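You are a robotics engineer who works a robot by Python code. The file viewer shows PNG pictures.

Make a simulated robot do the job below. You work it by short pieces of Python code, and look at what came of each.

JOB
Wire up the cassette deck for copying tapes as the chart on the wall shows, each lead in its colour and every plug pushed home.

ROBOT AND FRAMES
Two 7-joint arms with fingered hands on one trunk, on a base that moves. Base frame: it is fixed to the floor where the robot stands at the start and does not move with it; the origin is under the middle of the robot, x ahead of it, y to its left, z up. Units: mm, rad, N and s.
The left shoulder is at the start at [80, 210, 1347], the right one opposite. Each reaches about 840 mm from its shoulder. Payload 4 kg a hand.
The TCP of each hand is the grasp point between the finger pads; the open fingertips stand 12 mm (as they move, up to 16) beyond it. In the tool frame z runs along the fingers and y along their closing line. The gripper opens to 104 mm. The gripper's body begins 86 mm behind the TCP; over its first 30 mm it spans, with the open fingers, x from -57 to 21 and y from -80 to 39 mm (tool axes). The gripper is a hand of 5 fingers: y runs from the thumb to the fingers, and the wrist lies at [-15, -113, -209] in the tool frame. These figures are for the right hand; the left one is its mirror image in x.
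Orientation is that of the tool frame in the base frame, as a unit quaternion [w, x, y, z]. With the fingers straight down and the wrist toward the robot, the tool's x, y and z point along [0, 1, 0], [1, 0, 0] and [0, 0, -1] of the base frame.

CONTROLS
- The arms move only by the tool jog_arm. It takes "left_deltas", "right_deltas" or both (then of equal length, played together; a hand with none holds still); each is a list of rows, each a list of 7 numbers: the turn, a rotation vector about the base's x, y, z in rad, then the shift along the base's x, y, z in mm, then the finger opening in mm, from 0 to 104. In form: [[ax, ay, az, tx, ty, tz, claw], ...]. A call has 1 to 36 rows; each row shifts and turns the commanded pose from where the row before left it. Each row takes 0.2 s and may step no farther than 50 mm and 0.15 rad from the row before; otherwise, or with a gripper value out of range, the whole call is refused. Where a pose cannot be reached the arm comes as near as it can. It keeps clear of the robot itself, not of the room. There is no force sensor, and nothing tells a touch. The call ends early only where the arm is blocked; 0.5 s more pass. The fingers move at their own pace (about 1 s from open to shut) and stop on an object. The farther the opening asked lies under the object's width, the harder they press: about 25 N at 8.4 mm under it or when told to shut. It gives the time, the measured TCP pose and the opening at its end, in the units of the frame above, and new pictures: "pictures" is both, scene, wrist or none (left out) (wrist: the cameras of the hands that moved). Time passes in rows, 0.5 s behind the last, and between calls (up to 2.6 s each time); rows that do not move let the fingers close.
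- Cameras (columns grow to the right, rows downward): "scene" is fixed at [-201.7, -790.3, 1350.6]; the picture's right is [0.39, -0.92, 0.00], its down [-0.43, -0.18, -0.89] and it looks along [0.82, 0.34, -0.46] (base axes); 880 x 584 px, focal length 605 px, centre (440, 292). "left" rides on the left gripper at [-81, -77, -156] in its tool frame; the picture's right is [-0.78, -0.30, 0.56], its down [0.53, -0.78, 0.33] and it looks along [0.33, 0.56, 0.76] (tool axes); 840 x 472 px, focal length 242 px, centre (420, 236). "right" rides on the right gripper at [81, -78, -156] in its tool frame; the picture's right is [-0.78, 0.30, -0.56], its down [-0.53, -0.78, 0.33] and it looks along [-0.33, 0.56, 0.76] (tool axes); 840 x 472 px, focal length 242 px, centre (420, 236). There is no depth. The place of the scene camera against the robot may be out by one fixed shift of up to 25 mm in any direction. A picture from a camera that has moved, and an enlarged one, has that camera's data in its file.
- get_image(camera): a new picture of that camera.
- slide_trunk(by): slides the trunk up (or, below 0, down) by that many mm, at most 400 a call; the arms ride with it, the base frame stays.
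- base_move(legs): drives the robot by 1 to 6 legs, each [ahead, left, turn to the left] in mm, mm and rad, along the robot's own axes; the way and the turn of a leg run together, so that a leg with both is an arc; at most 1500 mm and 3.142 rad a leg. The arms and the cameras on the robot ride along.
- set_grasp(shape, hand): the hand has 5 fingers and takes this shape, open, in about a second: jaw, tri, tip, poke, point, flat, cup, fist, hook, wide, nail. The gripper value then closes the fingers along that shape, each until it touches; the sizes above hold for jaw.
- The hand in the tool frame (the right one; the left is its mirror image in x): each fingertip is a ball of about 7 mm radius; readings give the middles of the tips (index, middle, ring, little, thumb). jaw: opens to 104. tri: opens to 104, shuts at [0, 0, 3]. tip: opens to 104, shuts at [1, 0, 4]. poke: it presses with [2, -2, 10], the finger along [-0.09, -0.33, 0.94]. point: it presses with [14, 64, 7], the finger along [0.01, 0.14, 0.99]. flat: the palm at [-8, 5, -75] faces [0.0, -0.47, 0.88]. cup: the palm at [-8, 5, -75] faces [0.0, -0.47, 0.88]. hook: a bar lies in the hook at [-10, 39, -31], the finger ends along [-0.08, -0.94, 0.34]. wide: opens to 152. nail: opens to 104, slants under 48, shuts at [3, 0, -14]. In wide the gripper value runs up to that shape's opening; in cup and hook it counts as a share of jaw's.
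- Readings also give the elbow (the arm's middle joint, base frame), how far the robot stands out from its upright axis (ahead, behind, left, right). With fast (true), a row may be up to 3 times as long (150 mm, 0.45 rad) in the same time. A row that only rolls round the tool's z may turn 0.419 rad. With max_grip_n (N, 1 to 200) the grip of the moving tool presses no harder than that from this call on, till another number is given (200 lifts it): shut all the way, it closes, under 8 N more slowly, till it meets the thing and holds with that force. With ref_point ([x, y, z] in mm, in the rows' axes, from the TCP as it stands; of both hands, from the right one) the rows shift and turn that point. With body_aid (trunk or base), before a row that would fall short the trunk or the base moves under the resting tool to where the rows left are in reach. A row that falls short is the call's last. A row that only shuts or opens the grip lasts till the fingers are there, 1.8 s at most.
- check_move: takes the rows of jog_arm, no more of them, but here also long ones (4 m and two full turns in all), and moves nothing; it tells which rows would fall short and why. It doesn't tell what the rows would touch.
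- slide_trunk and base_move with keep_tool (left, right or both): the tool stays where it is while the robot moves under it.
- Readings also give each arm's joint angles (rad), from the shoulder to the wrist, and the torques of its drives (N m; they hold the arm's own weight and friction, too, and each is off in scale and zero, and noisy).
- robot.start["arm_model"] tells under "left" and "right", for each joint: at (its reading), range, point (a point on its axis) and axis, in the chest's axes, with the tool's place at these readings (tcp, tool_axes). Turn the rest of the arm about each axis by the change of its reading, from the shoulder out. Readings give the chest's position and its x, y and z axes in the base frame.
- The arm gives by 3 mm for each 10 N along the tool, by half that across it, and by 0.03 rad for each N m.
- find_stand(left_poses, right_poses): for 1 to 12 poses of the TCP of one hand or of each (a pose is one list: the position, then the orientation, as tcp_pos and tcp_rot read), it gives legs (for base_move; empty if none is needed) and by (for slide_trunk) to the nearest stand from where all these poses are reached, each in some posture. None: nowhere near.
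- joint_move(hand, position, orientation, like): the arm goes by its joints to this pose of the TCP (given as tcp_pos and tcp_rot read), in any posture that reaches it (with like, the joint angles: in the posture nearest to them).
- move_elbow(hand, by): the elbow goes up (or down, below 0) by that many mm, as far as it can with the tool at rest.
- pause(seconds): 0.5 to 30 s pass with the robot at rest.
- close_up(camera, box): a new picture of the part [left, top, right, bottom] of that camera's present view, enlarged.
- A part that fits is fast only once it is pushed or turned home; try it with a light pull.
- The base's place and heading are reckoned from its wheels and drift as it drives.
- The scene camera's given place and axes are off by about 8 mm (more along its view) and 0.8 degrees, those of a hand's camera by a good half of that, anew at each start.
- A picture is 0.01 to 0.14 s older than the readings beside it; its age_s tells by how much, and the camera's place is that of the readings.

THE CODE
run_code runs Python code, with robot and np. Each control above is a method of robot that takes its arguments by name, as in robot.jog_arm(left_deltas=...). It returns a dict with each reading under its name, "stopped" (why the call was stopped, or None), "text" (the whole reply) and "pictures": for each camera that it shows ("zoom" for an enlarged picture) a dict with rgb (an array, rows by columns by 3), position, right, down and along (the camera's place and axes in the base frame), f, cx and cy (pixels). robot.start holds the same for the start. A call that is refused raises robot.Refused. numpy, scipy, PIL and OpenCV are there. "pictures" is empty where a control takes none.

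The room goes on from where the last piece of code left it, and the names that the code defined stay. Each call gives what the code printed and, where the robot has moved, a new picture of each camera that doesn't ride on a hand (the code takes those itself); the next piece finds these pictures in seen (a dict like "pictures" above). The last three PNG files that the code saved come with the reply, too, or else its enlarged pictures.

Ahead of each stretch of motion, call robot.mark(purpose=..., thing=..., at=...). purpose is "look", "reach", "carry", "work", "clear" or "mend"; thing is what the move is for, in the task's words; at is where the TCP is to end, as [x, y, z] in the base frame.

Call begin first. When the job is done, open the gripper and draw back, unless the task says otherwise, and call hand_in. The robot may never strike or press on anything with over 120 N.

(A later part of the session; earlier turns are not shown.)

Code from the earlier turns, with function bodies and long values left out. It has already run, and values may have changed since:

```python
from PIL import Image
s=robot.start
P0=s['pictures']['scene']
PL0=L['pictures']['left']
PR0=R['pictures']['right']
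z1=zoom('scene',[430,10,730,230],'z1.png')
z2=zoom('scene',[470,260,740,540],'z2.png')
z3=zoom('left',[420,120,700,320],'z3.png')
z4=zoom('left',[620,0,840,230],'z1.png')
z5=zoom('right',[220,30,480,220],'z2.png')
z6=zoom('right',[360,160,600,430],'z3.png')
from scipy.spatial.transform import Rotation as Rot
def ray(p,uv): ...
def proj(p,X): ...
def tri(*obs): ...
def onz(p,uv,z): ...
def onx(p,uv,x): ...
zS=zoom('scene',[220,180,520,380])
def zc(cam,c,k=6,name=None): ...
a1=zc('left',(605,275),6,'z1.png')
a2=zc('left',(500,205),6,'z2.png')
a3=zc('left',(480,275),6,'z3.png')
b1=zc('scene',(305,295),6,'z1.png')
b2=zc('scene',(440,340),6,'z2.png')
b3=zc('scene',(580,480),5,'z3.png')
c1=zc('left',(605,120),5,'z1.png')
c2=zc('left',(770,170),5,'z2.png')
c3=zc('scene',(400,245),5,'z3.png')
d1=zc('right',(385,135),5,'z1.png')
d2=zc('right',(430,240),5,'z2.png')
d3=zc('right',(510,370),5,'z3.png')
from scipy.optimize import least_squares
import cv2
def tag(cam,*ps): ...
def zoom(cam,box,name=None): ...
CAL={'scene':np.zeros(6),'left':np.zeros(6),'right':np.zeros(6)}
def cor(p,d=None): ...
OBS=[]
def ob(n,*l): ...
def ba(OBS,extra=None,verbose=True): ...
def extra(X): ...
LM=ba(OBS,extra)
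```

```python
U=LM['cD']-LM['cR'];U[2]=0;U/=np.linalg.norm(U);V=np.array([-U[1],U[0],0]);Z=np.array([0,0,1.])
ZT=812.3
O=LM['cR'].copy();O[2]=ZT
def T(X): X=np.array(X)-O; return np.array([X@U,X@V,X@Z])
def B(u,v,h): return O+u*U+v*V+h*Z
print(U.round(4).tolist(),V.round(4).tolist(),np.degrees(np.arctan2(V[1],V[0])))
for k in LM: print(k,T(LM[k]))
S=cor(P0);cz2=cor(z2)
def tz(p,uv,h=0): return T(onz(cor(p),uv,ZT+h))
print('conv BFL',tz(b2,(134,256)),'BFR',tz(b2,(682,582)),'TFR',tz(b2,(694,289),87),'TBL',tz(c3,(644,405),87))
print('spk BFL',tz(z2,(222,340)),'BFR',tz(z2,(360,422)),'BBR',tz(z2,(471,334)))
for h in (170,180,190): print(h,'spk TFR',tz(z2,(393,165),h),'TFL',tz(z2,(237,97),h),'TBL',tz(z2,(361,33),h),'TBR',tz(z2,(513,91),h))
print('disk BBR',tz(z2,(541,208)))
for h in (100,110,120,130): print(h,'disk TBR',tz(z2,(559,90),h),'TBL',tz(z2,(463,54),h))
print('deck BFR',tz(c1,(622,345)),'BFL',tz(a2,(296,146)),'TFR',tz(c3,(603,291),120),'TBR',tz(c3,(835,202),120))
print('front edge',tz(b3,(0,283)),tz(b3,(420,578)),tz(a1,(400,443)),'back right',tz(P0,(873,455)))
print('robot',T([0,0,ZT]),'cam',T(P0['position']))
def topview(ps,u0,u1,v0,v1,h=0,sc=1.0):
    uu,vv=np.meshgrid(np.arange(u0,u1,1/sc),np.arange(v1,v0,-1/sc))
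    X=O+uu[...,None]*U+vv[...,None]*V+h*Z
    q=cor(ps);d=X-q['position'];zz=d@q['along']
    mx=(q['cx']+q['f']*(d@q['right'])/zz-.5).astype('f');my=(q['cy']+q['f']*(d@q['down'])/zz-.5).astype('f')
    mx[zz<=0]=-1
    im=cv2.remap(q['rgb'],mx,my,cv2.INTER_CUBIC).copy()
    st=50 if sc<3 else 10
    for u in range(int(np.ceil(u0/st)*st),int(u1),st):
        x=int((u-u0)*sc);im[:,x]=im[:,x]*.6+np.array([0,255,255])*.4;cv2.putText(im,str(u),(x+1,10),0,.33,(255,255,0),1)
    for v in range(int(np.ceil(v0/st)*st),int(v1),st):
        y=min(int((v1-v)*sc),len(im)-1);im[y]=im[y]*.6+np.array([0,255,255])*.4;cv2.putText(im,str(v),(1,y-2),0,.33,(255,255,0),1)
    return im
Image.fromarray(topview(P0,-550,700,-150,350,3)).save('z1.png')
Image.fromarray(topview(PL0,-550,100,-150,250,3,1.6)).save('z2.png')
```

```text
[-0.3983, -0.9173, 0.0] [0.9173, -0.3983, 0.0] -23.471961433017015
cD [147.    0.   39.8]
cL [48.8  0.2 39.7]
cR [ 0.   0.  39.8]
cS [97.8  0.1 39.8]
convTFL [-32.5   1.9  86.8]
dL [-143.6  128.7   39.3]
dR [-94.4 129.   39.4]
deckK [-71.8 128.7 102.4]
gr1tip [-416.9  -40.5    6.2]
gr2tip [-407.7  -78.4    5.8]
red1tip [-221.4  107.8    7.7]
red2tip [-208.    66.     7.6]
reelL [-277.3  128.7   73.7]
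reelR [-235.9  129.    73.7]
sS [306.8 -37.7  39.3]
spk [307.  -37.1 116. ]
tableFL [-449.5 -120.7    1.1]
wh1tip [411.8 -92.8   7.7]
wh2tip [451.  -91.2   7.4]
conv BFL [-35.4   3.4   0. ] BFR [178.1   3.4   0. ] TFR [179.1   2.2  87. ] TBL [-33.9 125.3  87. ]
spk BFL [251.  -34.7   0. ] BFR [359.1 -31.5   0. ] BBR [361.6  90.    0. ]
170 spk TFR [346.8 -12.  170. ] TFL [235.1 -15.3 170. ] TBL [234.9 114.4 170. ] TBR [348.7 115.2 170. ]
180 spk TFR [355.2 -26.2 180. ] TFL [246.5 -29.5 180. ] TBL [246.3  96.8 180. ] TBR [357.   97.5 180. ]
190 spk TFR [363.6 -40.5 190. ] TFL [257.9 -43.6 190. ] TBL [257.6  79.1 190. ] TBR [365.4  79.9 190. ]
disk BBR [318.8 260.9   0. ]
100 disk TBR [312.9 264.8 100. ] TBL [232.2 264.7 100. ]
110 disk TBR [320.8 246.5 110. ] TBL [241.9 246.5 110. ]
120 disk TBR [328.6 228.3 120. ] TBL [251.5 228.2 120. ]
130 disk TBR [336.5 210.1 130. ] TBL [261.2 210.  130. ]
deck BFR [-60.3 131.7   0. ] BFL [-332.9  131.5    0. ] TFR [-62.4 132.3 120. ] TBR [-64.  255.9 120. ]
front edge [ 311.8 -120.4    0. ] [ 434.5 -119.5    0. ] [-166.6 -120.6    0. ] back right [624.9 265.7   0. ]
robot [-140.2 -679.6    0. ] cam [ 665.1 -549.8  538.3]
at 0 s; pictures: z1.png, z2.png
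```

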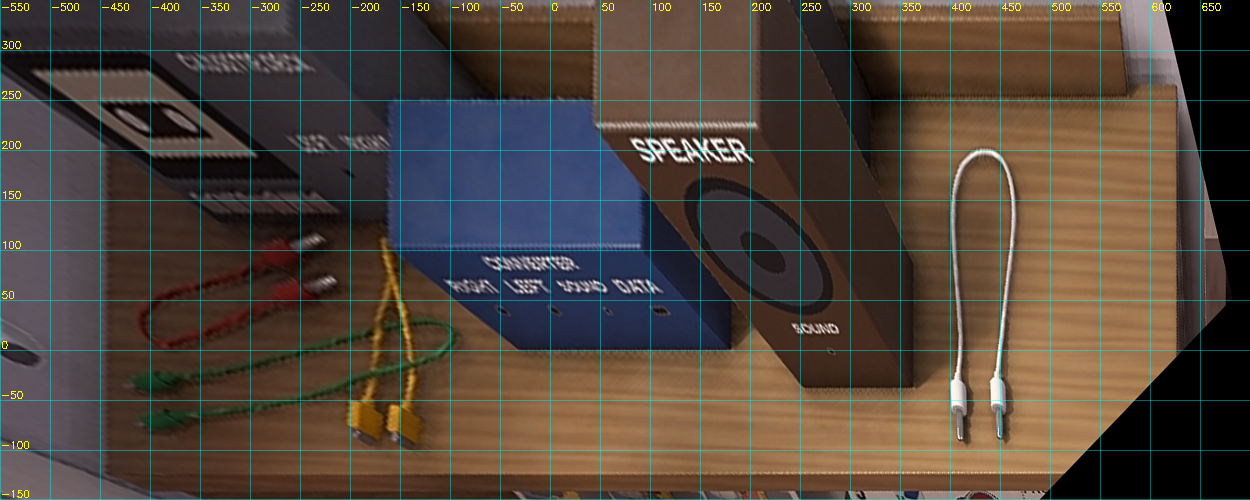

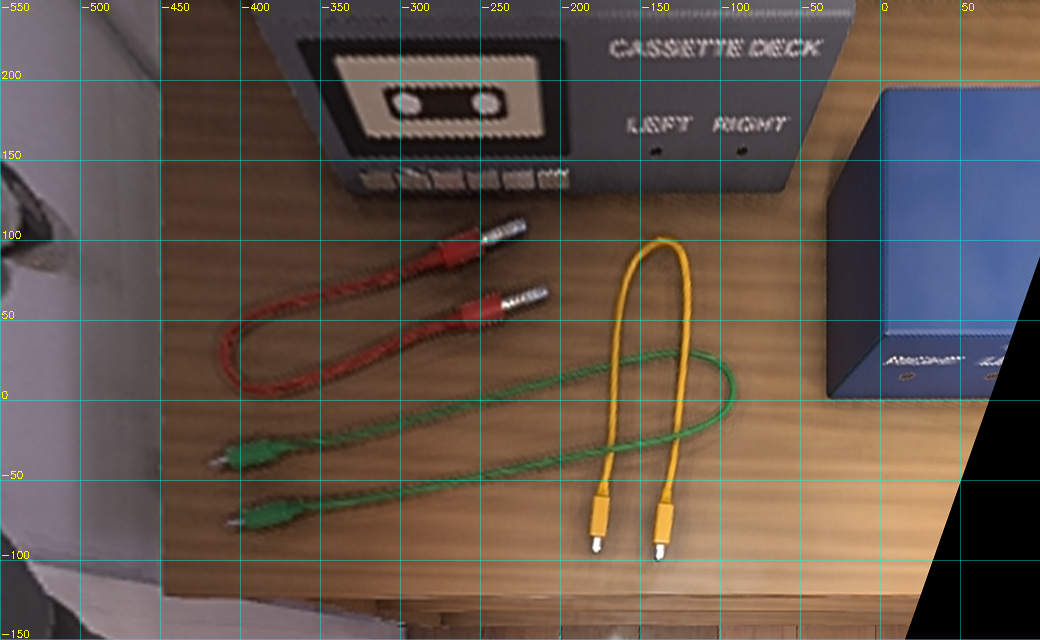

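```python
AM=s['arm_model']
def fk(h,q):
    m=AM[h];R=np.eye(3);t=np.zeros(3);P=[];A=[]
    for i in range(7):
        p=np.array(m['point'][i]);a=np.array(m['axis'][i]);a=a/np.linalg.norm(a)
        P.append(R@p+t);A.append(R@a)
        Ri=Rot.from_rotvec(a*(q[i]-m['at'][i])).as_matrix()
        t=R@(p-Ri@p)+t;R=R@Ri
    return R@np.array(m['tcp'])+t,R@np.array(m['tool_axes']).T,np.array(P),np.array(A)
def ik(h,X,Rg,q0,iters=120,center=0.3):
    rg=np.array(AM[h]['range']);mid=rg.mean(1);hw=(rg[:,1]-rg[:,0])/2
    q=np.array(q0,float)
    for it in range(iters):
        x,R,P,A=fk(h,q)
        e=np.concatenate([(X-x)/300,Rot.from_matrix(Rg@R.T).as_rotvec()])
        J=np.vstack([np.cross(A,x-P).T/300,A.T])
        Jp=J.T@np.linalg.inv(J@J.T+1e-3*np.eye(6))
        g=-((q-mid)/hw)**5*center*(it<iters-15)
        dq=Jp@e+(np.eye(7)-np.linalg.pinv(J)@J)@g
        dq*=min(1,.3/max(abs(dq).max(),1e-9))
        q=np.clip(q+dq,rg[:,0]+.02,rg[:,1]-.02)
        if abs(dq).max()<2e-3 and np.linalg.norm(e)<2e-3: break
    return q,np.linalg.norm(e),(hw-abs(q-mid)).min(),P
def grip(h,yaw,tilt,roll=0):
    # yaw: pin direction, degrees CCW from +v; tilt: fingers lean toward the pin; roll: thumb side up
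    a=np.radians(yaw);p=V*np.cos(a)-U*np.sin(a);t=np.radians(tilt);sg=1 if h=='right' else -1
    z=-Z*np.cos(t)+p*np.sin(t);x=sg*(p*np.cos(t)+Z*np.sin(t));y=np.cross(z,x)
    return Rot.from_rotvec(p*np.radians(roll)*sg).as_matrix()@np.array([x,y,z]).T
def chest(bu,bv,hd,zc):
    a=np.arctan2(V[1],V[0])+np.radians(hd);c=B(bu,bv,0);c[2]=zc
    return c,Rot.from_rotvec([0,0,a]).as_matrix()
print(grip('right',0,0,20).T.round(2).tolist(), U.round(2).tolist())
def path_ok(h,st,poses,q0=None):
    c,Rc=chest(*st);q=np.array(AM[h]['at']) if q0 is None else q0;out=[]
    for n,X,yaw,ti,ro in poses:
        q,e,m,P=ik(h,Rc.T@(B(*X)-c),Rc.T@grip(h,yaw,ti,ro),q)
        out.append((n,q,e,m,T(Rc@P[3]+c)))
    return out
W=[('mid',(300,-200,200),90,10,0),('m2',(400,-80,100),135,20,0),('wpick',(411,-48,10),180,25,0),('m',(300,-110,60),135,25,0),('m',(200,-100,60),90,25,10),('m',(100,-80,50),45,25,20),('cL',(49,-14,43),0,25,20),('dL',(-144,115,43),0,25,20),('m',(-200,0,60),45,25,0),('gpick',(-385,-50,10),100,30,0),('m',(0,-60,60),45,30,0),('sS',(307,-50,43),0,30,20)]
for st in [(0,-500,0,1250),(100,-500,0,1250),(100,-500,0,1347),(0,-500,20,1250),(100,-500,20,1250),(-50,-500,-20,1250)]:
    print(st)
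    for n,q,e,m,el in path_ok('right',st,W):
        if n[0]!='m': print('  ',n,q.round(2).tolist(),round(e,3),round(m,2),el)
```

```text
[[0.92, -0.4, -0.0], [-0.37, -0.86, -0.34], [0.14, 0.31, -0.94]] [-0.4, -0.92, 0.0]
(0, -500, 0, 1250)
   wpick [0.41, 1.27, -0.99, 0.05, 1.33, -1.81, -2.21] 0.565 0.02 [ 337.1 -170.3  338.1]
   cL [-1.22, 0.48, 0.89, 1.5, -0.8, -1.55, 2.04] 0.0 0.45 [  82.5 -393.1  166.8]
   dL [-0.65, 1.38, 0.6, 0.05, -1.17, -1.2, 2.81] 0.196 0.02 [  12.7 -216.8  340.4]
   gpick [-1.06, 1.05, 0.41, 0.16, -0.77, -0.44, 1.28] 0.0 0.13 [ -14.4 -305.7  274. ]
   sS [-0.43, -0.01, 0.63, 1.87, -0.25, -1.38, 1.62] 0.0 0.62 [ 205.6 -443.4  138.2]
(100, -500, 0, 1250)
   wpick [0.65, 1.07, -1.34, 0.42, 1.71, -1.74, -1.69] 0.0 0.26 [ 483.  -227.1  291.3]
   cL [-1.39, 0.83, 1.18, 1.22, -1.18, -1.39, 2.16] 0.0 0.47 [  92.9 -402.5  229.6]
   dL [-0.65, 1.52, 0.73, 0.05, -1.36, -1.27, 2.98] 1.214 0.02 [ 123.6 -186.8  417.6]
   gpick [-1.08, 1.34, 0.3, 0.05, -1.19, -0.34, 1.85] 1.224 0.02 [  53.3 -275.5  378.8]
   sS [-0.76, -0.01, 0.56, 1.87, -0.41, -1.51, 1.97] 0.0 0.5 [ 313.9 -443.4  138.3]
(100, -500, 0, 1347)
   wpick [0.27, 1.12, -0.75, 0.05, 1.24, -1.58, -2.12] 0.592 0.02 [ 393.4 -172.7  391.9]
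   cL [-1.28, 0.68, 1.05, 0.95, -1.07, -1.24, 2.38] 0.0 0.59 [ 130.  -386.2  296. ]
   dL [-0.64, 1.46, 0.62, 0.05, -1.38, -1.17, 2.98] 1.447 0.02 [ 127.6 -186.   496.3]
   gpick [-1.31, 1.29, -0.58, 0.05, -1.51, -0.11, 2.98] 1.467 0.02 [  37.7 -339.5  434.6]
   sS [-0.41, -0.07, 0.2, 1.6, -0.43, -1.2, 2.13] 0.0 0.8 [ 321.4 -461.7  237.3]
(0, -500, 20, 1250)
   wpick [1.14, 1.11, -1.12, 0.15, 1.36, -1.89, -2.08] 0.0 0.12 [ 370.1 -181.9  297.6]
   cL [-0.52, 0.12, 0.29, 1.79, -0.51, -1.75, 2.23] 0.0 0.26 [ 154.  -349.9  138. ]
   dL [-0.77, 1.05, 1.14, 0.73, -1.39, -1.29, 2.34] 0.0 0.66 [ -68.6 -261.6  281. ]
   gpick [-0.94, 0.7, 0.45, 0.81, -0.52, -0.68, 1.1] 0.0 0.78 [  -4.5 -315.2  196.5]
   sS [0.26, -0.21, 0.46, 2.02, -0.09, -1.32, 1.49] 0.0 0.54 [ 168.3 -437.3  148.6]
(100, -500, 20, 1250)
   wpick [-1.81, -1.02, 1.66, 0.76, 1.69, -1.75, -1.64] 0.0 0.06 [ 493.4 -231.9  280.8]
   cL [-1.39, 0.87, 1.57, 1.54, -1.28, -1.28, 2.03] 0.0 0.48 [  46.2 -413.7  245.3]
   dL [-0.44, 1.37, 0.74, 0.05, -1.29, -1.29, 2.95] 0.195 0.02 [  43.8 -183.3  340.9]
   gpick [-0.76, 1.26, 0.32, 0.05, -1.26, -0.42, 1.94] 0.106 0.02 [  20.5 -263.4  297.6]
   sS [0.37, -0.27, -0.06, 2.08, -0.37, -1.4, 1.85] 0.0 0.49 [ 268.4 -453.9  153.8]
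(-50, -500, -20, 1250)
   wpick [-0.29, 1.41, -1.13, 0.05, 1.44, -1.86, -2.58] 1.497 0.02 [ 208.5 -205.9  381.4]
   cL [-1.15, 0.58, 0.62, 1.28, -0.72, -1.48, 1.96] 0.0 0.53 [  56.7 -402.3  178. ]
   dL [-0.84, 1.51, 0.45, 0.05, -1.07, -1.09, 2.79] 0.749 0.02 [  15.5 -248.   384.7]
   gpick [-1.22, 1.15, 0.15, 0.05, -0.37, -0.34, 1.05] 0.426 0.02 [ -34.5 -318.7  315. ]
   sS [-0.66, 0.33, 0.72, 1.58, -0.35, -1.3, 1.39] 0.0 0.71 [ 134.7 -423.8  149.5]
at 0 s; pictures: none, as the robot has not moved
```

```python
import time
for zz in (50,150,250):
    print(zz,[onz(PR0,uv,zz) for uv in [(95,293),(188,322),(200,388),(140,470)]],[onz(PL0,uv,zz) for uv in [(565,445),(635,432),(720,470)]])
print('handle',T(onz(cor(PL0),(305,378),1000)),'floor wall',T(onz(cor(PR0),(200,213),0)),T(onz(cor(PR0),(0,287),0)))
print('chart', T(tri((cor(P0),(646,221)),(cor(PR0),(576,218)))[0]))
t0=time.time()
WR=[('m',(-100,-150,150),100,20,0),('g',(-385,-50,10),103,30,0),('m',(-200,-100,60),140,25,0),('y',(-150,-75,10),180,25,0),('m',(-100,-100,60),120,30,0),('m',(0,-60,60),60,30,0),('cS',(98,-14,43),0,30,15),('sS',(307,-50,43),0,30,15)]
WL=[('m',(-200,-100,150),-80,20,0),('r',(-255,70,10),-75,25,0),('m',(-150,0,60),-40,25,0),('dR',(-94,115,43),0,25,20),('cR',(0,-14,43),0,25,15)]
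for st in [(u,-490,hd,zc) for u in (-140,-40) for hd in (0,15) for zc in (1170,1250)]:
    print(st,[(n,round(m,2) if e<.01 else None) for n,q,e,m,el in path_ok('right',st,WR)+path_ok('left',st,WL) if n!='m'])
print(time.time()-t0)
```

```text
50 [array([241. , 162.8,  50. ]), array([256.1, -89.8,  50. ]), array([  96.7, -246.8,   50. ]), array([-112.7, -243.2,   50. ])] [array([234.3, 122.4,  50. ]), array([ 223.4, -104.7,   50. ]), array([ 106.9, -241.4,   50. ])]
150 [array([242.7, 125.9, 150. ]), array([ 256.5, -105.6,  150. ]), array([ 110.5, -249.5,  150. ]), array([ -81.4, -246.2,  150. ])] [array([255.5,  98.4, 150. ]), array([ 245.5, -109.9,  150. ]), array([ 138.6, -235.2,  150. ])]
250 [array([244.3,  88.9, 250. ]), array([ 257. , -121.4,  250. ]), array([ 124.2, -252.2,  250. ]), array([ -50.1, -249.1,  250. ])] [array([276.7,  74.3, 250. ]), array([ 267.6, -115.1,  250. ]), array([ 170.4, -229.1,  250. ])]
handle [-550.5 -230.2  187.7] floor wall [-534.5 -168.3 -812.3] [-539.8 -660.6 -812.3]
chart [251.2 291.1 209.7]
(-140, -490, 0, 1170) [('g', np.float64(1.03)), ('y', np.float64(0.58)), ('cS', np.float64(0.28)), ('sS', np.float64(0.48)), ('r', np.float64(0.81)), ('dR', np.float64(0.65)), ('cR', np.float64(0.48))]
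(-140, -490, 0, 1250) [('g', np.float64(1.06)), ('y', np.float64(0.62)), ('cS', np.float64(0.52)), ('sS', np.float64(0.75)), ('r', np.float64(1.08)), ('dR', np.float64(0.64)), ('cR', np.float64(0.52))]
(-140, -490, 15, 1170) [('g', np.float64(0.93)), ('y', np.float64(0.6)), ('cS', np.float64(0.29)), ('sS', np.float64(0.46)), ('r', np.float64(0.89)), ('dR', np.float64(0.29)), ('cR', np.float64(0.47))]
(-140, -490, 15, 1250) [('g', np.float64(1.17)), ('y', np.float64(0.63)), ('cS', np.float64(0.17)), ('sS', None), ('r', np.float64(1.13)), ('dR', None), ('cR', np.float64(0.29))]
(-40, -490, 0, 1170) [('g', np.float64(0.83)), ('y', np.float64(0.63)), ('cS', np.float64(0.41)), ('sS', np.float64(0.53)), ('r', np.float64(0.89)), ('dR', np.float64(0.71)), ('cR', np.float64(0.4))]
(-40, -490, 0, 1250) [('g', np.float64(0.58)), ('y', np.float64(0.68)), ('cS', np.float64(0.26)), ('sS', np.float64(0.69)), ('r', np.float64(0.99)), ('dR', np.float64(0.79)), ('cR', np.float64(0.44))]
(-40, -490, 15, 1170) [('g', np.float64(1.01)), ('y', np.float64(0.67)), ('cS', np.float64(0.14)), ('sS', np.float64(0.41)), ('r', np.float64(1.05)), ('dR', np.float64(0.68)), ('cR', np.float64(0.39))]
(-40, -490, 15, 1250) [('g', np.float64(0.91)), ('y', np.float64(0.71)), ('cS', np.float64(0.44)), ('sS', np.float64(0.58)), ('r', np.float64(1.07)), ('dR', np.float64(0.58)), ('cR', np.float64(0.46))]
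1.475703239440918
at 0 s; pictures: none, as the robot has not moved
```

```python
ST=dict(s)
def upd(r):
    global ST
    ST=dict(ST);ST.update({k:v for k,v in r.items() if k!='pictures'})
    if r.get('stopped'): print('STOPPED',r['stopped'])
    return r
def snap(cam,name=None):
    r=robot.get_image(camera=cam);p=r['pictures'][cam];p['cam']=cam
    if name: Image.fromarray(p['rgb']).save(name)
    return p
def leg_to(bu,bv,hd):
    x,y,a=ST['robot x, y, heading'];g=B(bu,bv,0);th=np.arctan2(V[1],V[0])+np.radians(hd)-a
    d=np.array([[np.cos(a),np.sin(a)],[-np.sin(a),np.cos(a)]])@(g[:2]-[x,y])
    if abs(th)<1e-3: return [float(d[0]),float(d[1]),0.]
    M=np.array([[np.sin(th),np.cos(th)-1],[1-np.cos(th),np.sin(th)]])/th
    l=np.linalg.solve(M,d);return [float(l[0]),float(l[1]),float(th)]
lg=leg_to(-60,-495,0);print(lg)
robot.mark(purpose='reach',thing='green lead',at=B(299,-156,276).tolist())
r=upd(robot.base_move(legs=[lg]));print(r['text'])
x,y,a=ST['robot x, y, heading'];print(T([x,y,ZT]))
PL1=snap('left','z1.png');PR1=snap('right','z2.png')
```

```text
[164.81326725351113, -116.23439177646279, -0.40866300890727336]
time_s: 2.2
left_tcp_pos: [625.7, -444.8, 1096.9]
left_tcp_rot: [-0.001, 0.833, 0.553, 0.0]
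left_gripper_width: 103.7
left_shape: jaw
left_fingertips: [[-5.2, 58.0, 2.7], [10.8, 58.9, 4.3], [27.8, 60.3, -0.5], [42.5, 57.5, -18.7], [0.5, -59.2, 1.6]]
left_joint angles: [-0.529, 0.881, -0.201, 1.236, -0.243, -1.593, 0.627]
left_joint torques: [0.61, 13.24, 0.81, 5.27, -0.63, 0.55, 0.02]
left_elbow: [423.9, -157.7, 1140.5]
right_tcp_pos: [311.1, -609.4, 1089.4]
right_tcp_rot: [-0.002, 0.833, 0.554, 0.001]
right_gripper_width: 103.6
right_shape: jaw
right_fingertips: [[6.4, 58.2, 2.8], [-9.7, 58.5, 4.0], [-27.9, 59.0, -0.7], [-43.0, 57.2, -19.5], [0.1, -58.7, 1.5]]
right_joint angles: [0.59, 0.239, 0.281, 2.253, 0.461, -1.998, -0.579]
right_joint torques: [-0.09, 5.54, 0.25, 2.93, 0.5, 0.55, 0.07]
right_elbow: [163.2, -410.3, 1052.2]
trunk travel left (down, up): [-722.0, 118.0]
robot x, y, heading: [137.8, -146.7, -0.399]
stands out: [644.0, 270.0, 296.0, 424.0]
chest position: [137.4, -149.6, 1346.1]
chest axes: [[0.9223, -0.3864, -0.0028], [0.3864, 0.9223, 0.0016], [0.0019, -0.0026, 1.0]]
[ -60.5 -494.8    0. ]
at 2 s; pictures: scene, z1.png, z2.png
```

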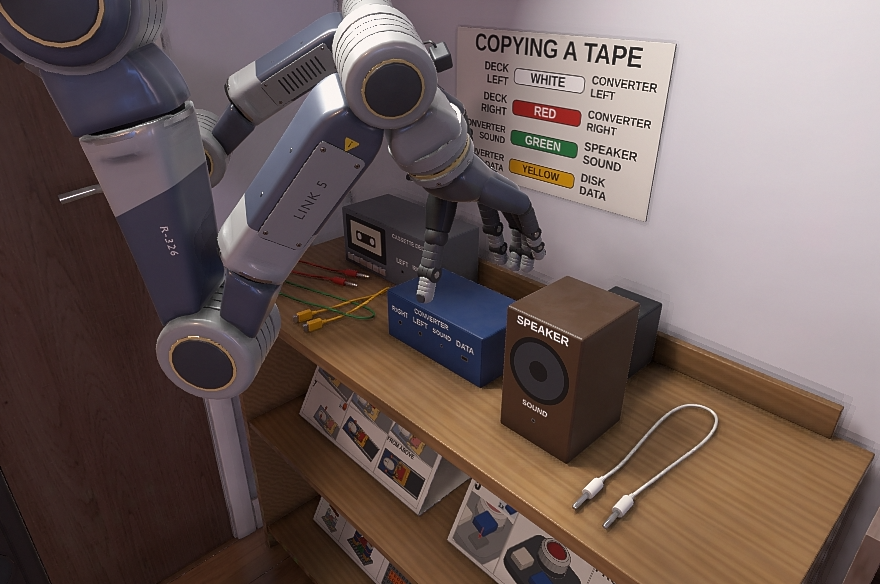

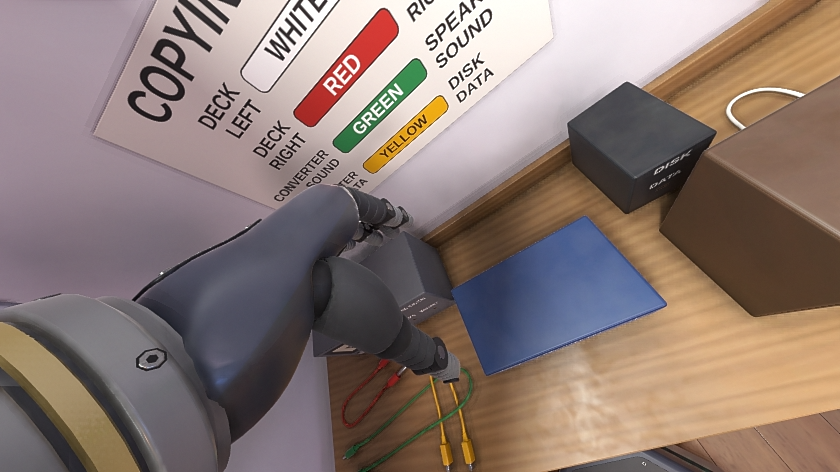

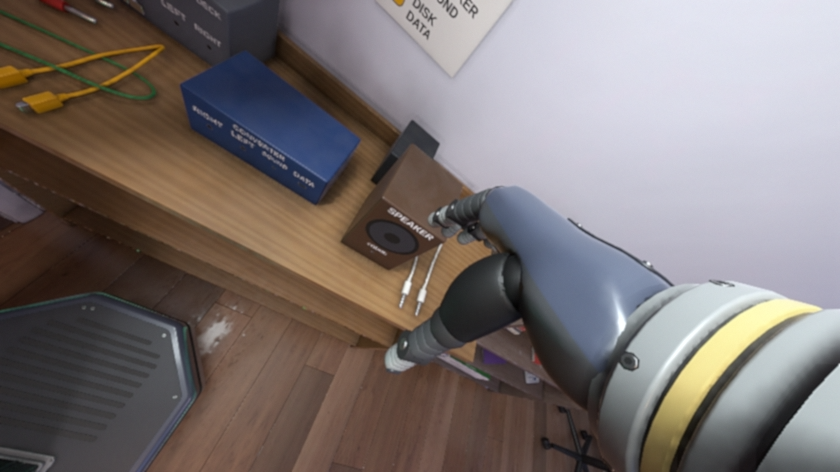

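```python
e1=zc('left',(660,165),6,'z1.png')
e2=zoom('left',[480,60,840,330],'z2.png')
e3=zc('right',(390,170),5,'z3.png')
for z in (e1,e2,e3): print(z['f'],z['cx'],z['cy'])
print('disk BFL',tz(PL1,(626,213)),'BBL',tz(PL1,(572,161)))
for h in (100,105,110): print(h,'TFL',tz(PL1,(634,179),h),'TFR',tz(PL1,(717,133),h),'TBR',tz(PL1,(627,82),h),'TBL',tz(PL1,(568,122),h))
print('spk BBL',tz(PL1,(660,229)),'BFL',tz(PL1,(756,316)),'TBL',tz(PL1,(705,150),185))
print('conv',[tz(PL1,uv,87) for uv in [(451,291),(586,216),(667,305),(487,375)]])
```

```text
1453.3 -1020.0 662.0
423.4 105.8 307.7
1211.0 570.0 566.0
disk BFL [236.6 134.7   0. ] BBL [235.9 262.3   0. ]
100 TFL [236.6 134.6 100. ] TFR [318.5 134.4 100. ] TBR [317.8 260.9 100. ] TBL [237.4 262.  100. ]
105 TFL [234.6 132.6 105. ] TFR [315.3 132.3 105. ] TBR [314.6 257.  105. ] TBL [235.4 258.  105. ]
110 TFL [232.6 130.5 110. ] TFR [312.1 130.3 110. ] TBR [311.4 253.1 110. ] TBL [233.4 254.1 110. ]
spk BBL [251.4  93.2   0. ] BFL [252.8 -32.3   0. ] TBL [249.6  92.  185. ]
conv [array([-38. , 125.3,  87. ]), array([175.5, 127.7,  87. ]), array([176.4,   4.6,  87. ]), array([-34. ,   2.5,  87. ])]
at 2 s; pictures: z1.png, z2.png, z3.png
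```

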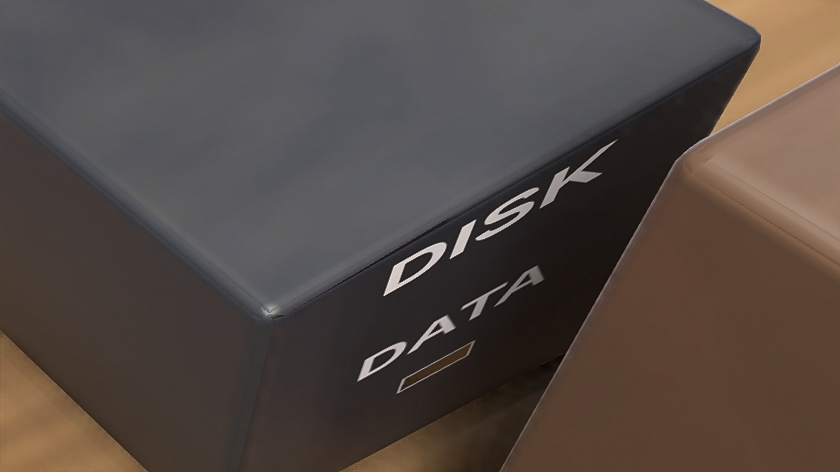

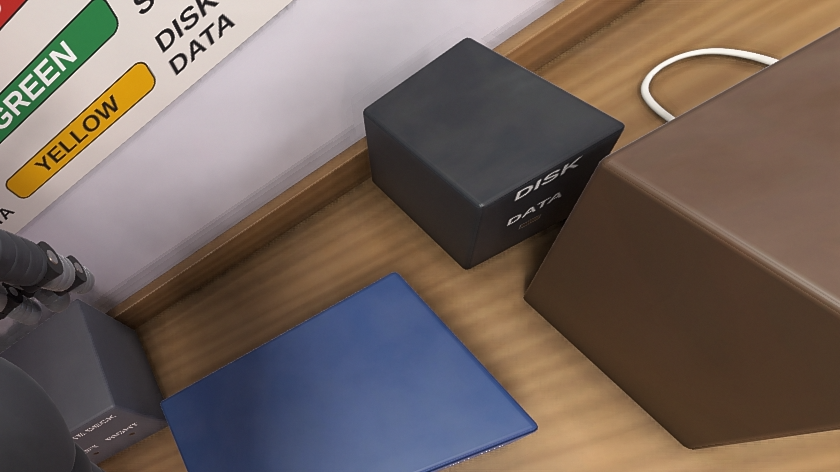

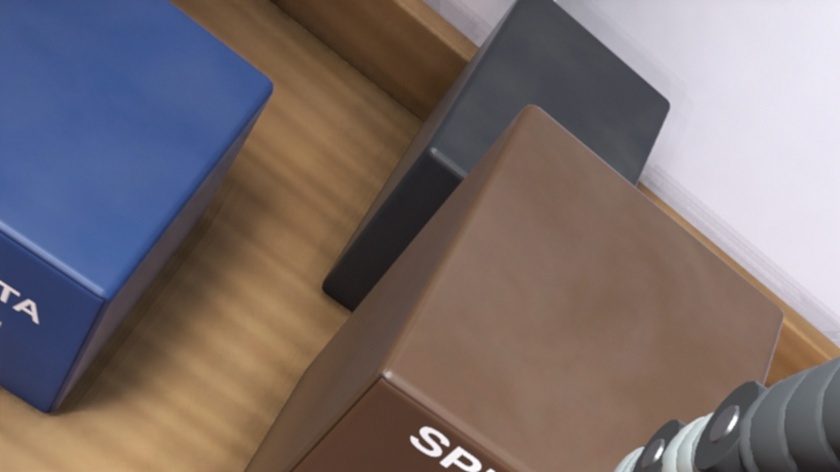

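```python
f1=zc('right',(255,145),5,'z1.png')
f2=zc('right',(395,265),4,'z2.png')
f3=zc('right',(150,50),3,'z3.png')
for z,ks in ((f1,['cR','cL','cS','cD']),(f2,['sS','spk','wh1tip','wh2tip']),(f3,['dL','dR','red1tip','red2tip'])):
    print([(k,proj(cor(z),LM[k])) for k in ks])
```

```text
[('cR', array([191. , 150.1])), ('cL', array([356.9, 256.9])), ('cS', array([509.9, 355.9])), ('cD', array([651.5, 447.6]))]
[('sS', array([326.4, 193.4])), ('spk', array([404.8, 138.2])), ('wh1tip', array([436.4, 416.9])), ('wh2tip', array([500.8, 449. ]))]
[('dL', array([503.6,  73.9])), ('dR', array([601.5, 146.4])), ('red1tip', array([316. ,  23.3])), ('red2tip', array([262.5,  67.5]))]
at 2 s; pictures: z1.png, z2.png, z3.png
```

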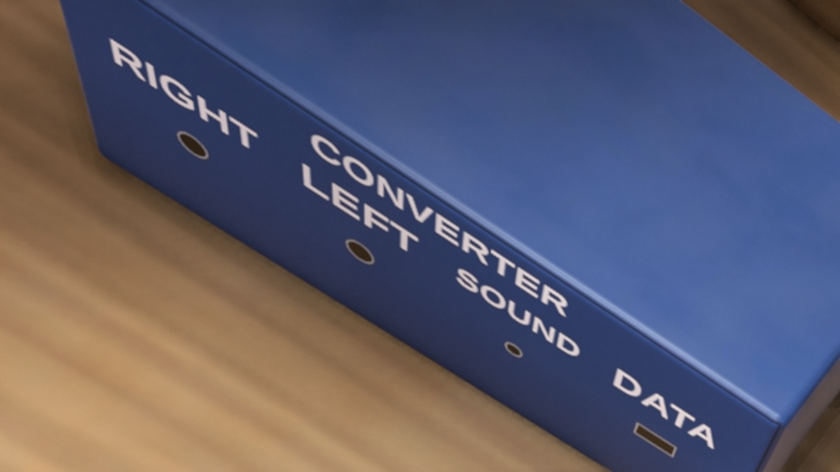

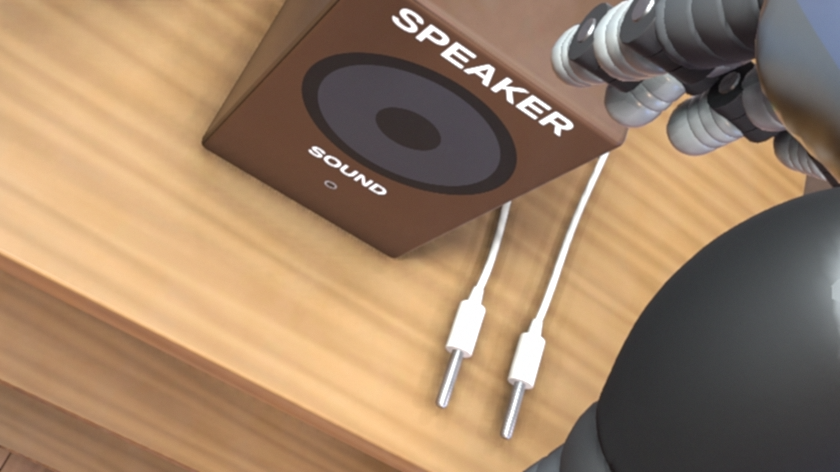

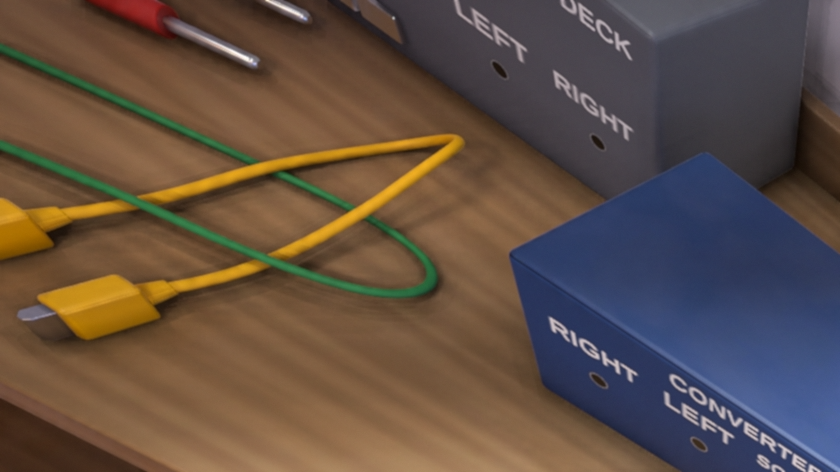

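```python
g1=zc('left',(410,345),4,'z1.png')
g2=zc('left',(400,110),3,'z2.png')
g3=zc('scene',(555,135),4,'z3.png')
print([(k,proj(cor(g1),LM[k])) for k in ['dL','dR','red1tip','red2tip','deckK']])
```

```text
[('dL', array([444. , 128.4])), ('dR', array([527.2,  83.9])), ('red1tip', array([373.1, 233.9])), ('red2tip', array([414.1, 312.2])), ('deckK', array([493.8,  43.7]))]
at 2 s; pictures: z1.png, z2.png, z3.png
```

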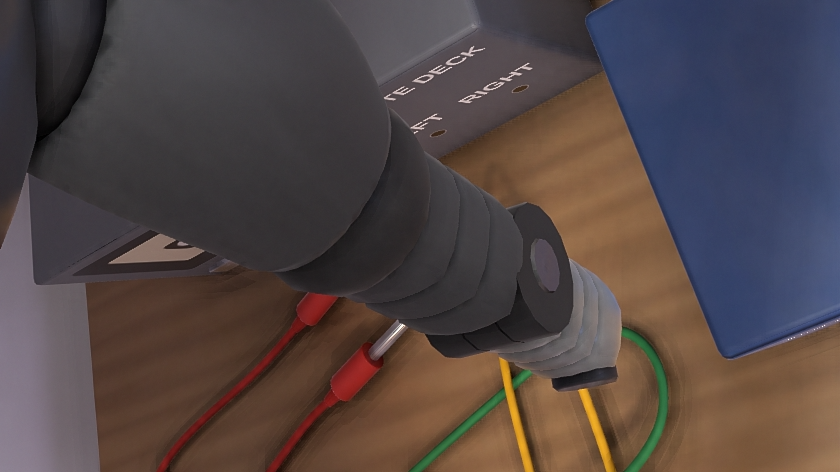

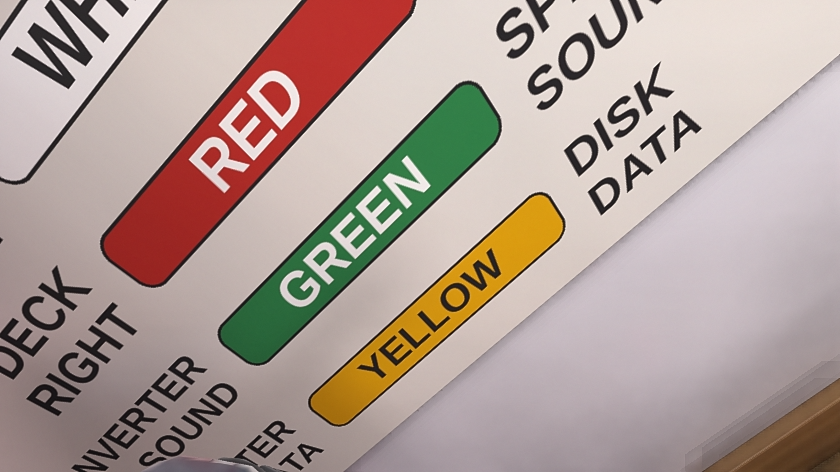

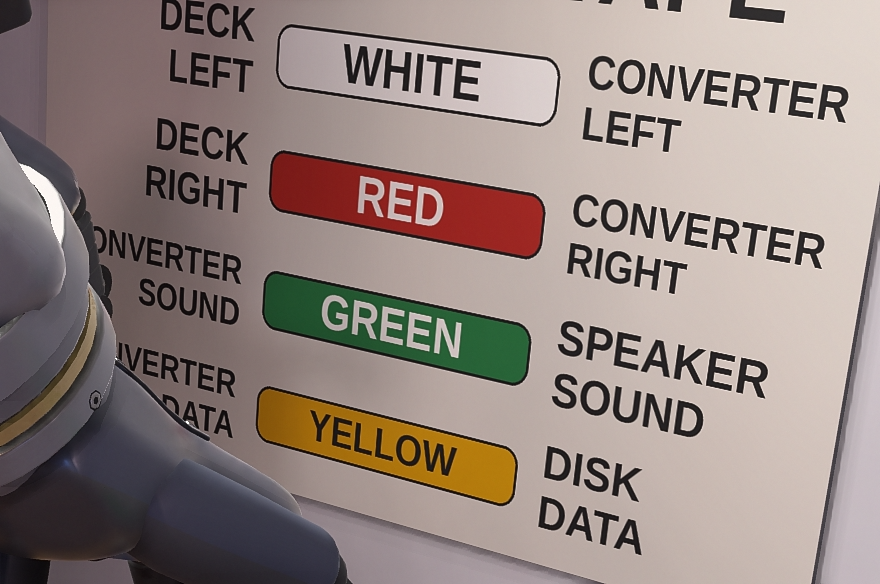

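```python
STAND=1
for n,p,uv in OBS: p['stand']=0;p['view']=p['cam']+'0'
for p in (P0,PL0,PR0,z3,z4,z5,z6,a1,a2,a3,b1,b2,b3,c1,c2,c3,d1,d2,d3,z2,zS): p['stand']=0;p['view']=p['cam']+'0'
for p in (PL1,PR1,e1,e2,e3,f1,f2,f3,g1,g2,g3): p['stand']=1;p['view']=p['cam']+'1'
SD={0:np.zeros(3),1:np.zeros(3)};VD={}
PIV=B(0,-100,0)
def standRT(sd):
    R=Rot.from_rotvec([0,0,sd[2]]).as_matrix();return R,PIV-R@PIV+np.array([sd[0],sd[1],0])
def cor(p,d=None,sd=None,vd=None):
    if d is None: d=CAL[p['cam']]
    if '_R' not in p:
        R=np.array([p['right'],p['down'],p['along']]).T;A,_,Vt=np.linalg.svd(R);p['_R']=A@Vt
    R=p['_R']
    if p['cam']!='scene':
        if vd is None: vd=VD.get(p.get('view'),np.zeros(6))
        d=d+vd
    R2=R@Rot.from_rotvec(d[3:]).as_matrix();C=p['position']+R@d[:3]
    if p['cam']!='scene':
        Rs,ts=standRT(SD[p['stand']] if sd is None else sd);R2=Rs@R2;C=Rs@C+ts
    return dict(position=C,right=R2[:,0],down=R2[:,1],along=R2[:,2],f=p['f'],cx=p['cx'],cy=p['cy'],rgb=p['rgb'])
from scipy.sparse import lil_matrix
def ba(extra=None,show=True):
    global LM
    cnt={}
    for n,p,uv in OBS: cnt.setdefault(n,set()).add(p['view'] if p['cam']!='scene' else 's')
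    ob_=[o for o in OBS if len(cnt[o[0]])>1]
    names=sorted({o[0] for o in ob_});idx={n:i for i,n in enumerate(names)}
    X0=np.array([tri(*[(cor(p),uv) for m,p,uv in ob_ if m==n])[0] for n in names])
    cams=['scene','left','right'];sts=[k for k in SD if k>0];views=sorted({p['view'] for n,p,uv in ob_ if p['cam']!='scene'})
    sig=np.concatenate([[15,15,15,.01,.01,.01]]+[[3,3,3,.006,.006,.006]]*2+[[5,5,.008]]*len(sts)+[[.6,.6,.6,.002,.002,.002]]*len(views))
    n0=len(sig);i1=18+3*len(sts)
    groups={}
    for j,(n,p,uv) in enumerate(ob_): groups.setdefault(id(p),[p,[],[],[]]);g=groups[id(p)];g[1].append(j);g[2].append(idx[n]);g[3].append(uv)
    def un(x): return {c:x[6*i:6*i+6] for i,c in enumerate(cams)},{0:np.zeros(3),**{k:x[18+3*i:21+3*i] for i,k in enumerate(sts)}},{v:x[i1+6*i:i1+6*i+6] for i,v in enumerate(views)},x[n0:].reshape(-1,3)
    def res(x,raw=False):
        D,Sd,Vd,X=un(x);r=np.zeros((len(ob_),2))
        for p,js,ii,uvs in groups.values():
            q=cor(p,D[p['cam']],Sd[p['stand']],Vd.get(p['view'],np.zeros(6)))
            dist=np.linalg.norm(X[ii]-q['position'],axis=1)[:,None]
            r[js]=(proj(q,X[ii])-np.array(uvs))/q['f']*dist
        if raw: return r
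        r=r.ravel()/.3;r=r/(1+(r/2)**2)**.25
        return np.concatenate([r,x[:n0]/sig,extra({n:X[i] for n,i in idx.items()}) if extra else []])
    x0=np.concatenate([CAL[c] for c in cams]+[SD[k] for k in sts]+[VD.get(v,np.zeros(6)) for v in views]+[X0.ravel()])
    so=least_squares(res,x0,x_scale=np.concatenate([sig,np.ones(X0.size)]),max_nfev=25,method='lm' if False else 'trf')
    D,Sd,Vd,X=un(so.x);CAL.update(D);SD.update(Sd);VD.update(Vd);LM={n:X[i] for n,i in idx.items()}
    rr=res(so.x,True);sd_=np.sqrt(np.diag(np.linalg.inv(so.jac.T@so.jac)))
    for i,c in enumerate(cams): print(c,CAL[c][:3],np.degrees(CAL[c][3:]).round(2).tolist(),'sd',sd_[6*i:6*i+3])
    print('stands',{k:(v[:2].round(1).tolist(),round(float(np.degrees(v[2])),2)) for k,v in SD.items()})
    print('views',{v:(round(float(np.linalg.norm(VD[v][:3])),1),round(float(np.degrees(np.linalg.norm(VD[v][3:]))),2)) for v in views})
    for n in names:
        e=[round(float(np.linalg.norm(r)),1) for o,r in zip(ob_,rr) if o[0]==n]
        if show is True or (show and n in show) or max(e)>.8: print(n,T(LM[n]),e,'sdz',sd_[n0+3*idx[n]+2].round(1))
ob('cR',(f1,(192.5,145)));ob('cL',(f1,(360,251.5)));ob('cS',(f1,(513.5,349.5)));ob('cD',(f1,(655.5,440)))
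ob('sS',(f2,(330.5,185)));ob('spk',(f2,(408,128.5)));ob('wh1tip',(f2,(442,406)));ob('wh2tip',(f2,(506,437)))
ob('dL',(f3,(500,69.5)),(g1,(438,133.5)));ob('dR',(f3,(598,142)),(g1,(520,89)));ob('deckK',(f3,(630,60)),(g1,(485,48)))
ob('red2tip',(f3,(258,64)));ob('red1tip',(f3,(310,19)))
ob('chO',(g3,(413,455)),(g2,(452,298)));ob('chA',(g3,(641,555)),(g2,(702,128)));ob('chK',(g3,(639,501)),(g2,(675,85)));ob('chD',(g3,(430,209.5)),(g2,(276,99)));ob('chT',(g3,(246,185)),(g2,(121,305)))
ob('chBR',(g3,(806,583)),) if False else None
ba(extra)
```

```text
scene [-2.8 -8.3 -1.1] [-0.06, 0.22, -0.23] sd [4.8 3.7 7.8]
left [3.4 1.6 2.3] [0.04, 0.08, -0.17] sd [2.4 2.3 2.4]
right [ 1.9 -2.4 -2.7] [0.06, -0.22, 0.14] sd [2.2 2.3 2.2]
stands {0: ([0.0, 0.0], 0.0), 1: ([-0.9, 0.5], -0.71)}
views {'left0': (0.3, 0.11), 'left1': (0.4, 0.1), 'right0': (0.3, 0.08), 'right1': (0.4, 0.09)}
cD [146.2  -0.6  41.3] [0.1, 0.1, 0.1] sdz 4.8
cL [48.2 -0.5 41.1] [0.1, 0.1, 0.1, 0.2] sdz 4.8
cR [-0.4 -0.7 41.2] [0.0, 0.1, 0.1, 0.1] sdz 4.8
cS [97.2 -0.6 41.3] [0.1, 0.1, 0.1] sdz 4.8
chA [179.5 281.1 229.2] [0.2, 0.2] sdz 3.3
chD [ 60.9 283.6 346.6] [0.2, 0.1] sdz 2.7
chK [176.  280.6 251.6] [0.8, 0.4] sdz 3.2
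chO [ 60.2 288.2 242.5] [0.0, 0.0] sdz 3.3
chT [-31.1 276.  342.8] [1.7, 0.3] sdz 2.8
convTFL [-32.7   1.1  88.2] [0.4, 0.0, 0.4] sdz 4.3
dL [-143.4  127.6   40.9] [0.2, 0.1, 0.1, 0.2, 0.0] sdz 4.8
dR [-94.5 127.5  41.1] [0.3, 0.2, 0.0, 0.2] sdz 4.8
deckK [-72.  127.2 104. ] [0.2, 0.1, 0.6, 0.8, 0.4] sdz 4.2
gr1tip [-416.3  -41.     7.2] [0.6, 0.3, 0.3] sdz 5.1
gr2tip [-407.1  -78.8    6.8] [0.4, 0.1, 0.2] sdz 5.1
red1tip [-221.   106.5    9.5] [0.3, 0.2, 0.1, 0.1] sdz 5.1
red2tip [-207.7   65.     9.3] [0.4, 0.3, 0.4, 0.2] sdz 5.1
reelL [-276.7  127.3   75.2] [0.1, 0.2, 0.3] sdz 4.5
reelR [-235.4  127.6   75.3] [0.2, 0.2, 0.1] sdz 4.5
sS [305.5 -38.4  41.1] [0.2, 0.1, 0.2] sdz 4.8
spk [305.5 -37.8 117.5] [0.1, 0.2, 0.3] sdz 4.1
tableFL [-448.8 -121.1    2. ] [2.0, 0.2, 0.1] sdz 5.2
wh1tip [410.4 -93.1   9.6] [0.1, 0.1, 0.1] sdz 5.1
wh2tip [449.4 -91.5   9.4] [0.1, 0.2, 0.1] sdz 5.1
at 2 s; pictures: none, as the robot has not moved
```

```python
from scipy.interpolate import PchipInterpolator
from scipy.spatial.transform import RotationSpline, Slerp
ZT=813.0;O[2]=ZT
def q2R(q): return Rot.from_quat([q[1],q[2],q[3],q[0]]).as_matrix()
def R2q(R): q=Rot.from_matrix(R).as_quat();return [float(q[3]),*map(float,q[:3])]
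def pose(h):
    Rs,ts=standRT(SD[STAND]);return Rs@np.array(ST[h+'_tcp_pos'])+ts,Rs@q2R(ST[h+'_tcp_rot'])
def rep(X,R=None):
    Rs,ts=standRT(SD[STAND]);return Rs.T@(X-ts),(None if R is None else Rs.T@R)
OPEN={'left':104.,'right':104.}
def plan(h,wps,v=45,w=.135,n=None,ease=True):
    # wps: (table uvh or None, R or None, opening or None[, speed factor])
    X,R=pose(h);Ps=[X];Rs=[R];Gs=[OPEN[h]];ts=[0]
    for wp in wps:
        X=Ps[-1] if wp[0] is None else B(*wp[0]);R=Rs[-1] if wp[1] is None else wp[1];g=Gs[-1] if wp[2] is None else wp[2]
        k=wp[3] if len(wp)>3 else 1
        ts.append(ts[-1]+max(np.linalg.norm(X-Ps[-1])/v,Rot.from_matrix(R@Rs[-1].T).magnitude()/w,.5)/k)
        Ps.append(X);Rs.append(R);Gs.append(g)
    fp=PchipInterpolator(ts,np.array(Ps));fg=PchipInterpolator(ts,Gs);fr=Slerp(ts,Rot.from_matrix(np.array(Rs)))
    N=n or int(np.ceil(ts[-1]))+(1 if ease else 0)
    while True:
        wt=np.ones(N)
        if ease and N>2: wt[0]=.55;wt[-1]=.45
        tt=np.clip(np.concatenate([[0],np.cumsum(wt)])/wt.sum()*ts[-1],0,ts[-1])
        P=fp(tt);RR=fr(tt);G=fg(tt);S_=standRT(SD[STAND])[0]
        rows=[[*(S_.T@(RR[i+1]*RR[i].inv()).as_rotvec()),*(S_.T@(P[i+1]-P[i])),float(G[i+1])] for i in range(N)]
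        a=np.array(rows)
        if np.linalg.norm(a[:,:3],axis=1).max()<=.149 and np.linalg.norm(a[:,3:6],axis=1).max()<=49.5: break
        N+=1
    return a.tolist()
def chk(**kw):
    r=robot.check_move(**{h+'_deltas':x for h,x in kw.items()});print(r['text'])
def show(h):
    X,R=pose(h);print(h,'tcp',T(X),'w',ST[h+'_gripper_width'],'q',np.round(ST[h+'_joint angles'],2).tolist(),'elbow',T(ST[h+'_elbow']))
VIEW=[2]
def jog(grip_n=None,**kw):
    N=max(len(x) for x in kw.values())
    for h in kw: kw[h]=kw[h]+[[0]*6+[kw[h][-1][6]]]*(N-len(kw[h]))
    ex={} if grip_n is None else {'max_grip_n':grip_n}
    for i in range(0,N,36):
        r=upd(robot.jog_arm(**{h+'_deltas':x[i:i+36] for h,x in kw.items()},**ex))
        if r['stopped']: print(r['text']);break
    for h in kw: OPEN[h]=kw[h][-1][6];show(h)
    VIEW[0]+=1
    return r
def stamp(p,cam): p['cam']=cam;p['stand']=STAND;p['view']=cam+str(VIEW[0]);p['pose']={h:pose(h) for h in ('left','right')};return p
def zoom(cam,box,name=None):
    p=stamp(robot.close_up(camera=cam,box=[float(b) for b in box])['pictures']['zoom'],cam)
    if name: Image.fromarray(p['rgb']).save(name)
    return p
def snap(cam,name=None):
    p=stamp(robot.get_image(camera=cam)['pictures'][cam],cam)
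    if name: Image.fromarray(p['rgb']).save(name)
    return p
def mark(purpose,thing,uvh): robot.mark(purpose=purpose,thing=thing,at=[float(x) for x in rep(B(*uvh))[0]])
show('left');show('right')
for nm,z,uv,h in [('spkBFL',f2,(202,143),0),('spkBFR',f2,(394,258),0),('TFL',e3,(385,376),184),('TBL',e3,(532,102),184),('TBR',e3,(784,313),184)]: print(nm,tz(z,uv,h))
print(T(tri((cor(e3),(385,376)),(cor(z2),(237,97)))[0]),T(tri((cor(e3),(532,102)),(cor(z2),(361,33)),(cor(e1),(680,158)))[0]))
Rg=grip('right',0,0)
rows=plan('right',[((306,-30,270),grip('right',30,0),None),((306,31,230),Rg,None),((306,31,155),None,None),((306,31,185),None,None),((545,10,185),None,None),((545,10,155),None,None)])
print(len(rows));chk(right=rows)
rowsL=plan('left',[((-100,-60,330),None,None),((-300,-190,400),grip('left',-90,10),None)])
print(len(rowsL));chk(left=rowsL)
```

```text
left tcp [ 20.7  70.2 283.9] w 103.7 q [-0.53, 0.88, -0.2, 1.24, -0.24, -1.59, 0.63] elbow [-164.4 -228.   327.5]
right tcp [ 294.2 -156.2  276.4] w 103.6 q [0.59, 0.24, 0.28, 2.25, 0.46, -2.0, -0.58] elbow [ 171.2 -366.5  239.2]
spkBFL [251.1 -34.3   0. ]
spkBFR [361.1 -35.1   0. ]
TFL [252.1 -35.4 184. ]
TBL [250.8  88.9 184. ]
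TBR [361.2  88.3 184. ]
[251.5 -37.6 186.1] [250.5  85.7 185.9]
28
every row is in reach
right fingertips at the last pose, as now bent (base frame): [[349.0, -959.0, 966.0], [333.0, -953.0, 965.0], [317.0, -947.0, 969.0], [304.0, -939.0, 988.0], [389.0, -849.0, 967.0]]
11
every row is in reach
left fingertips at the last pose, as now bent (base frame): [[561.0, -75.0, 1213.0], [568.0, -60.0, 1209.0], [576.0, -44.0, 1210.0], [580.0, -26.0, 1227.0], [455.0, -24.0, 1213.0]]
at 2 s; pictures: scene
```

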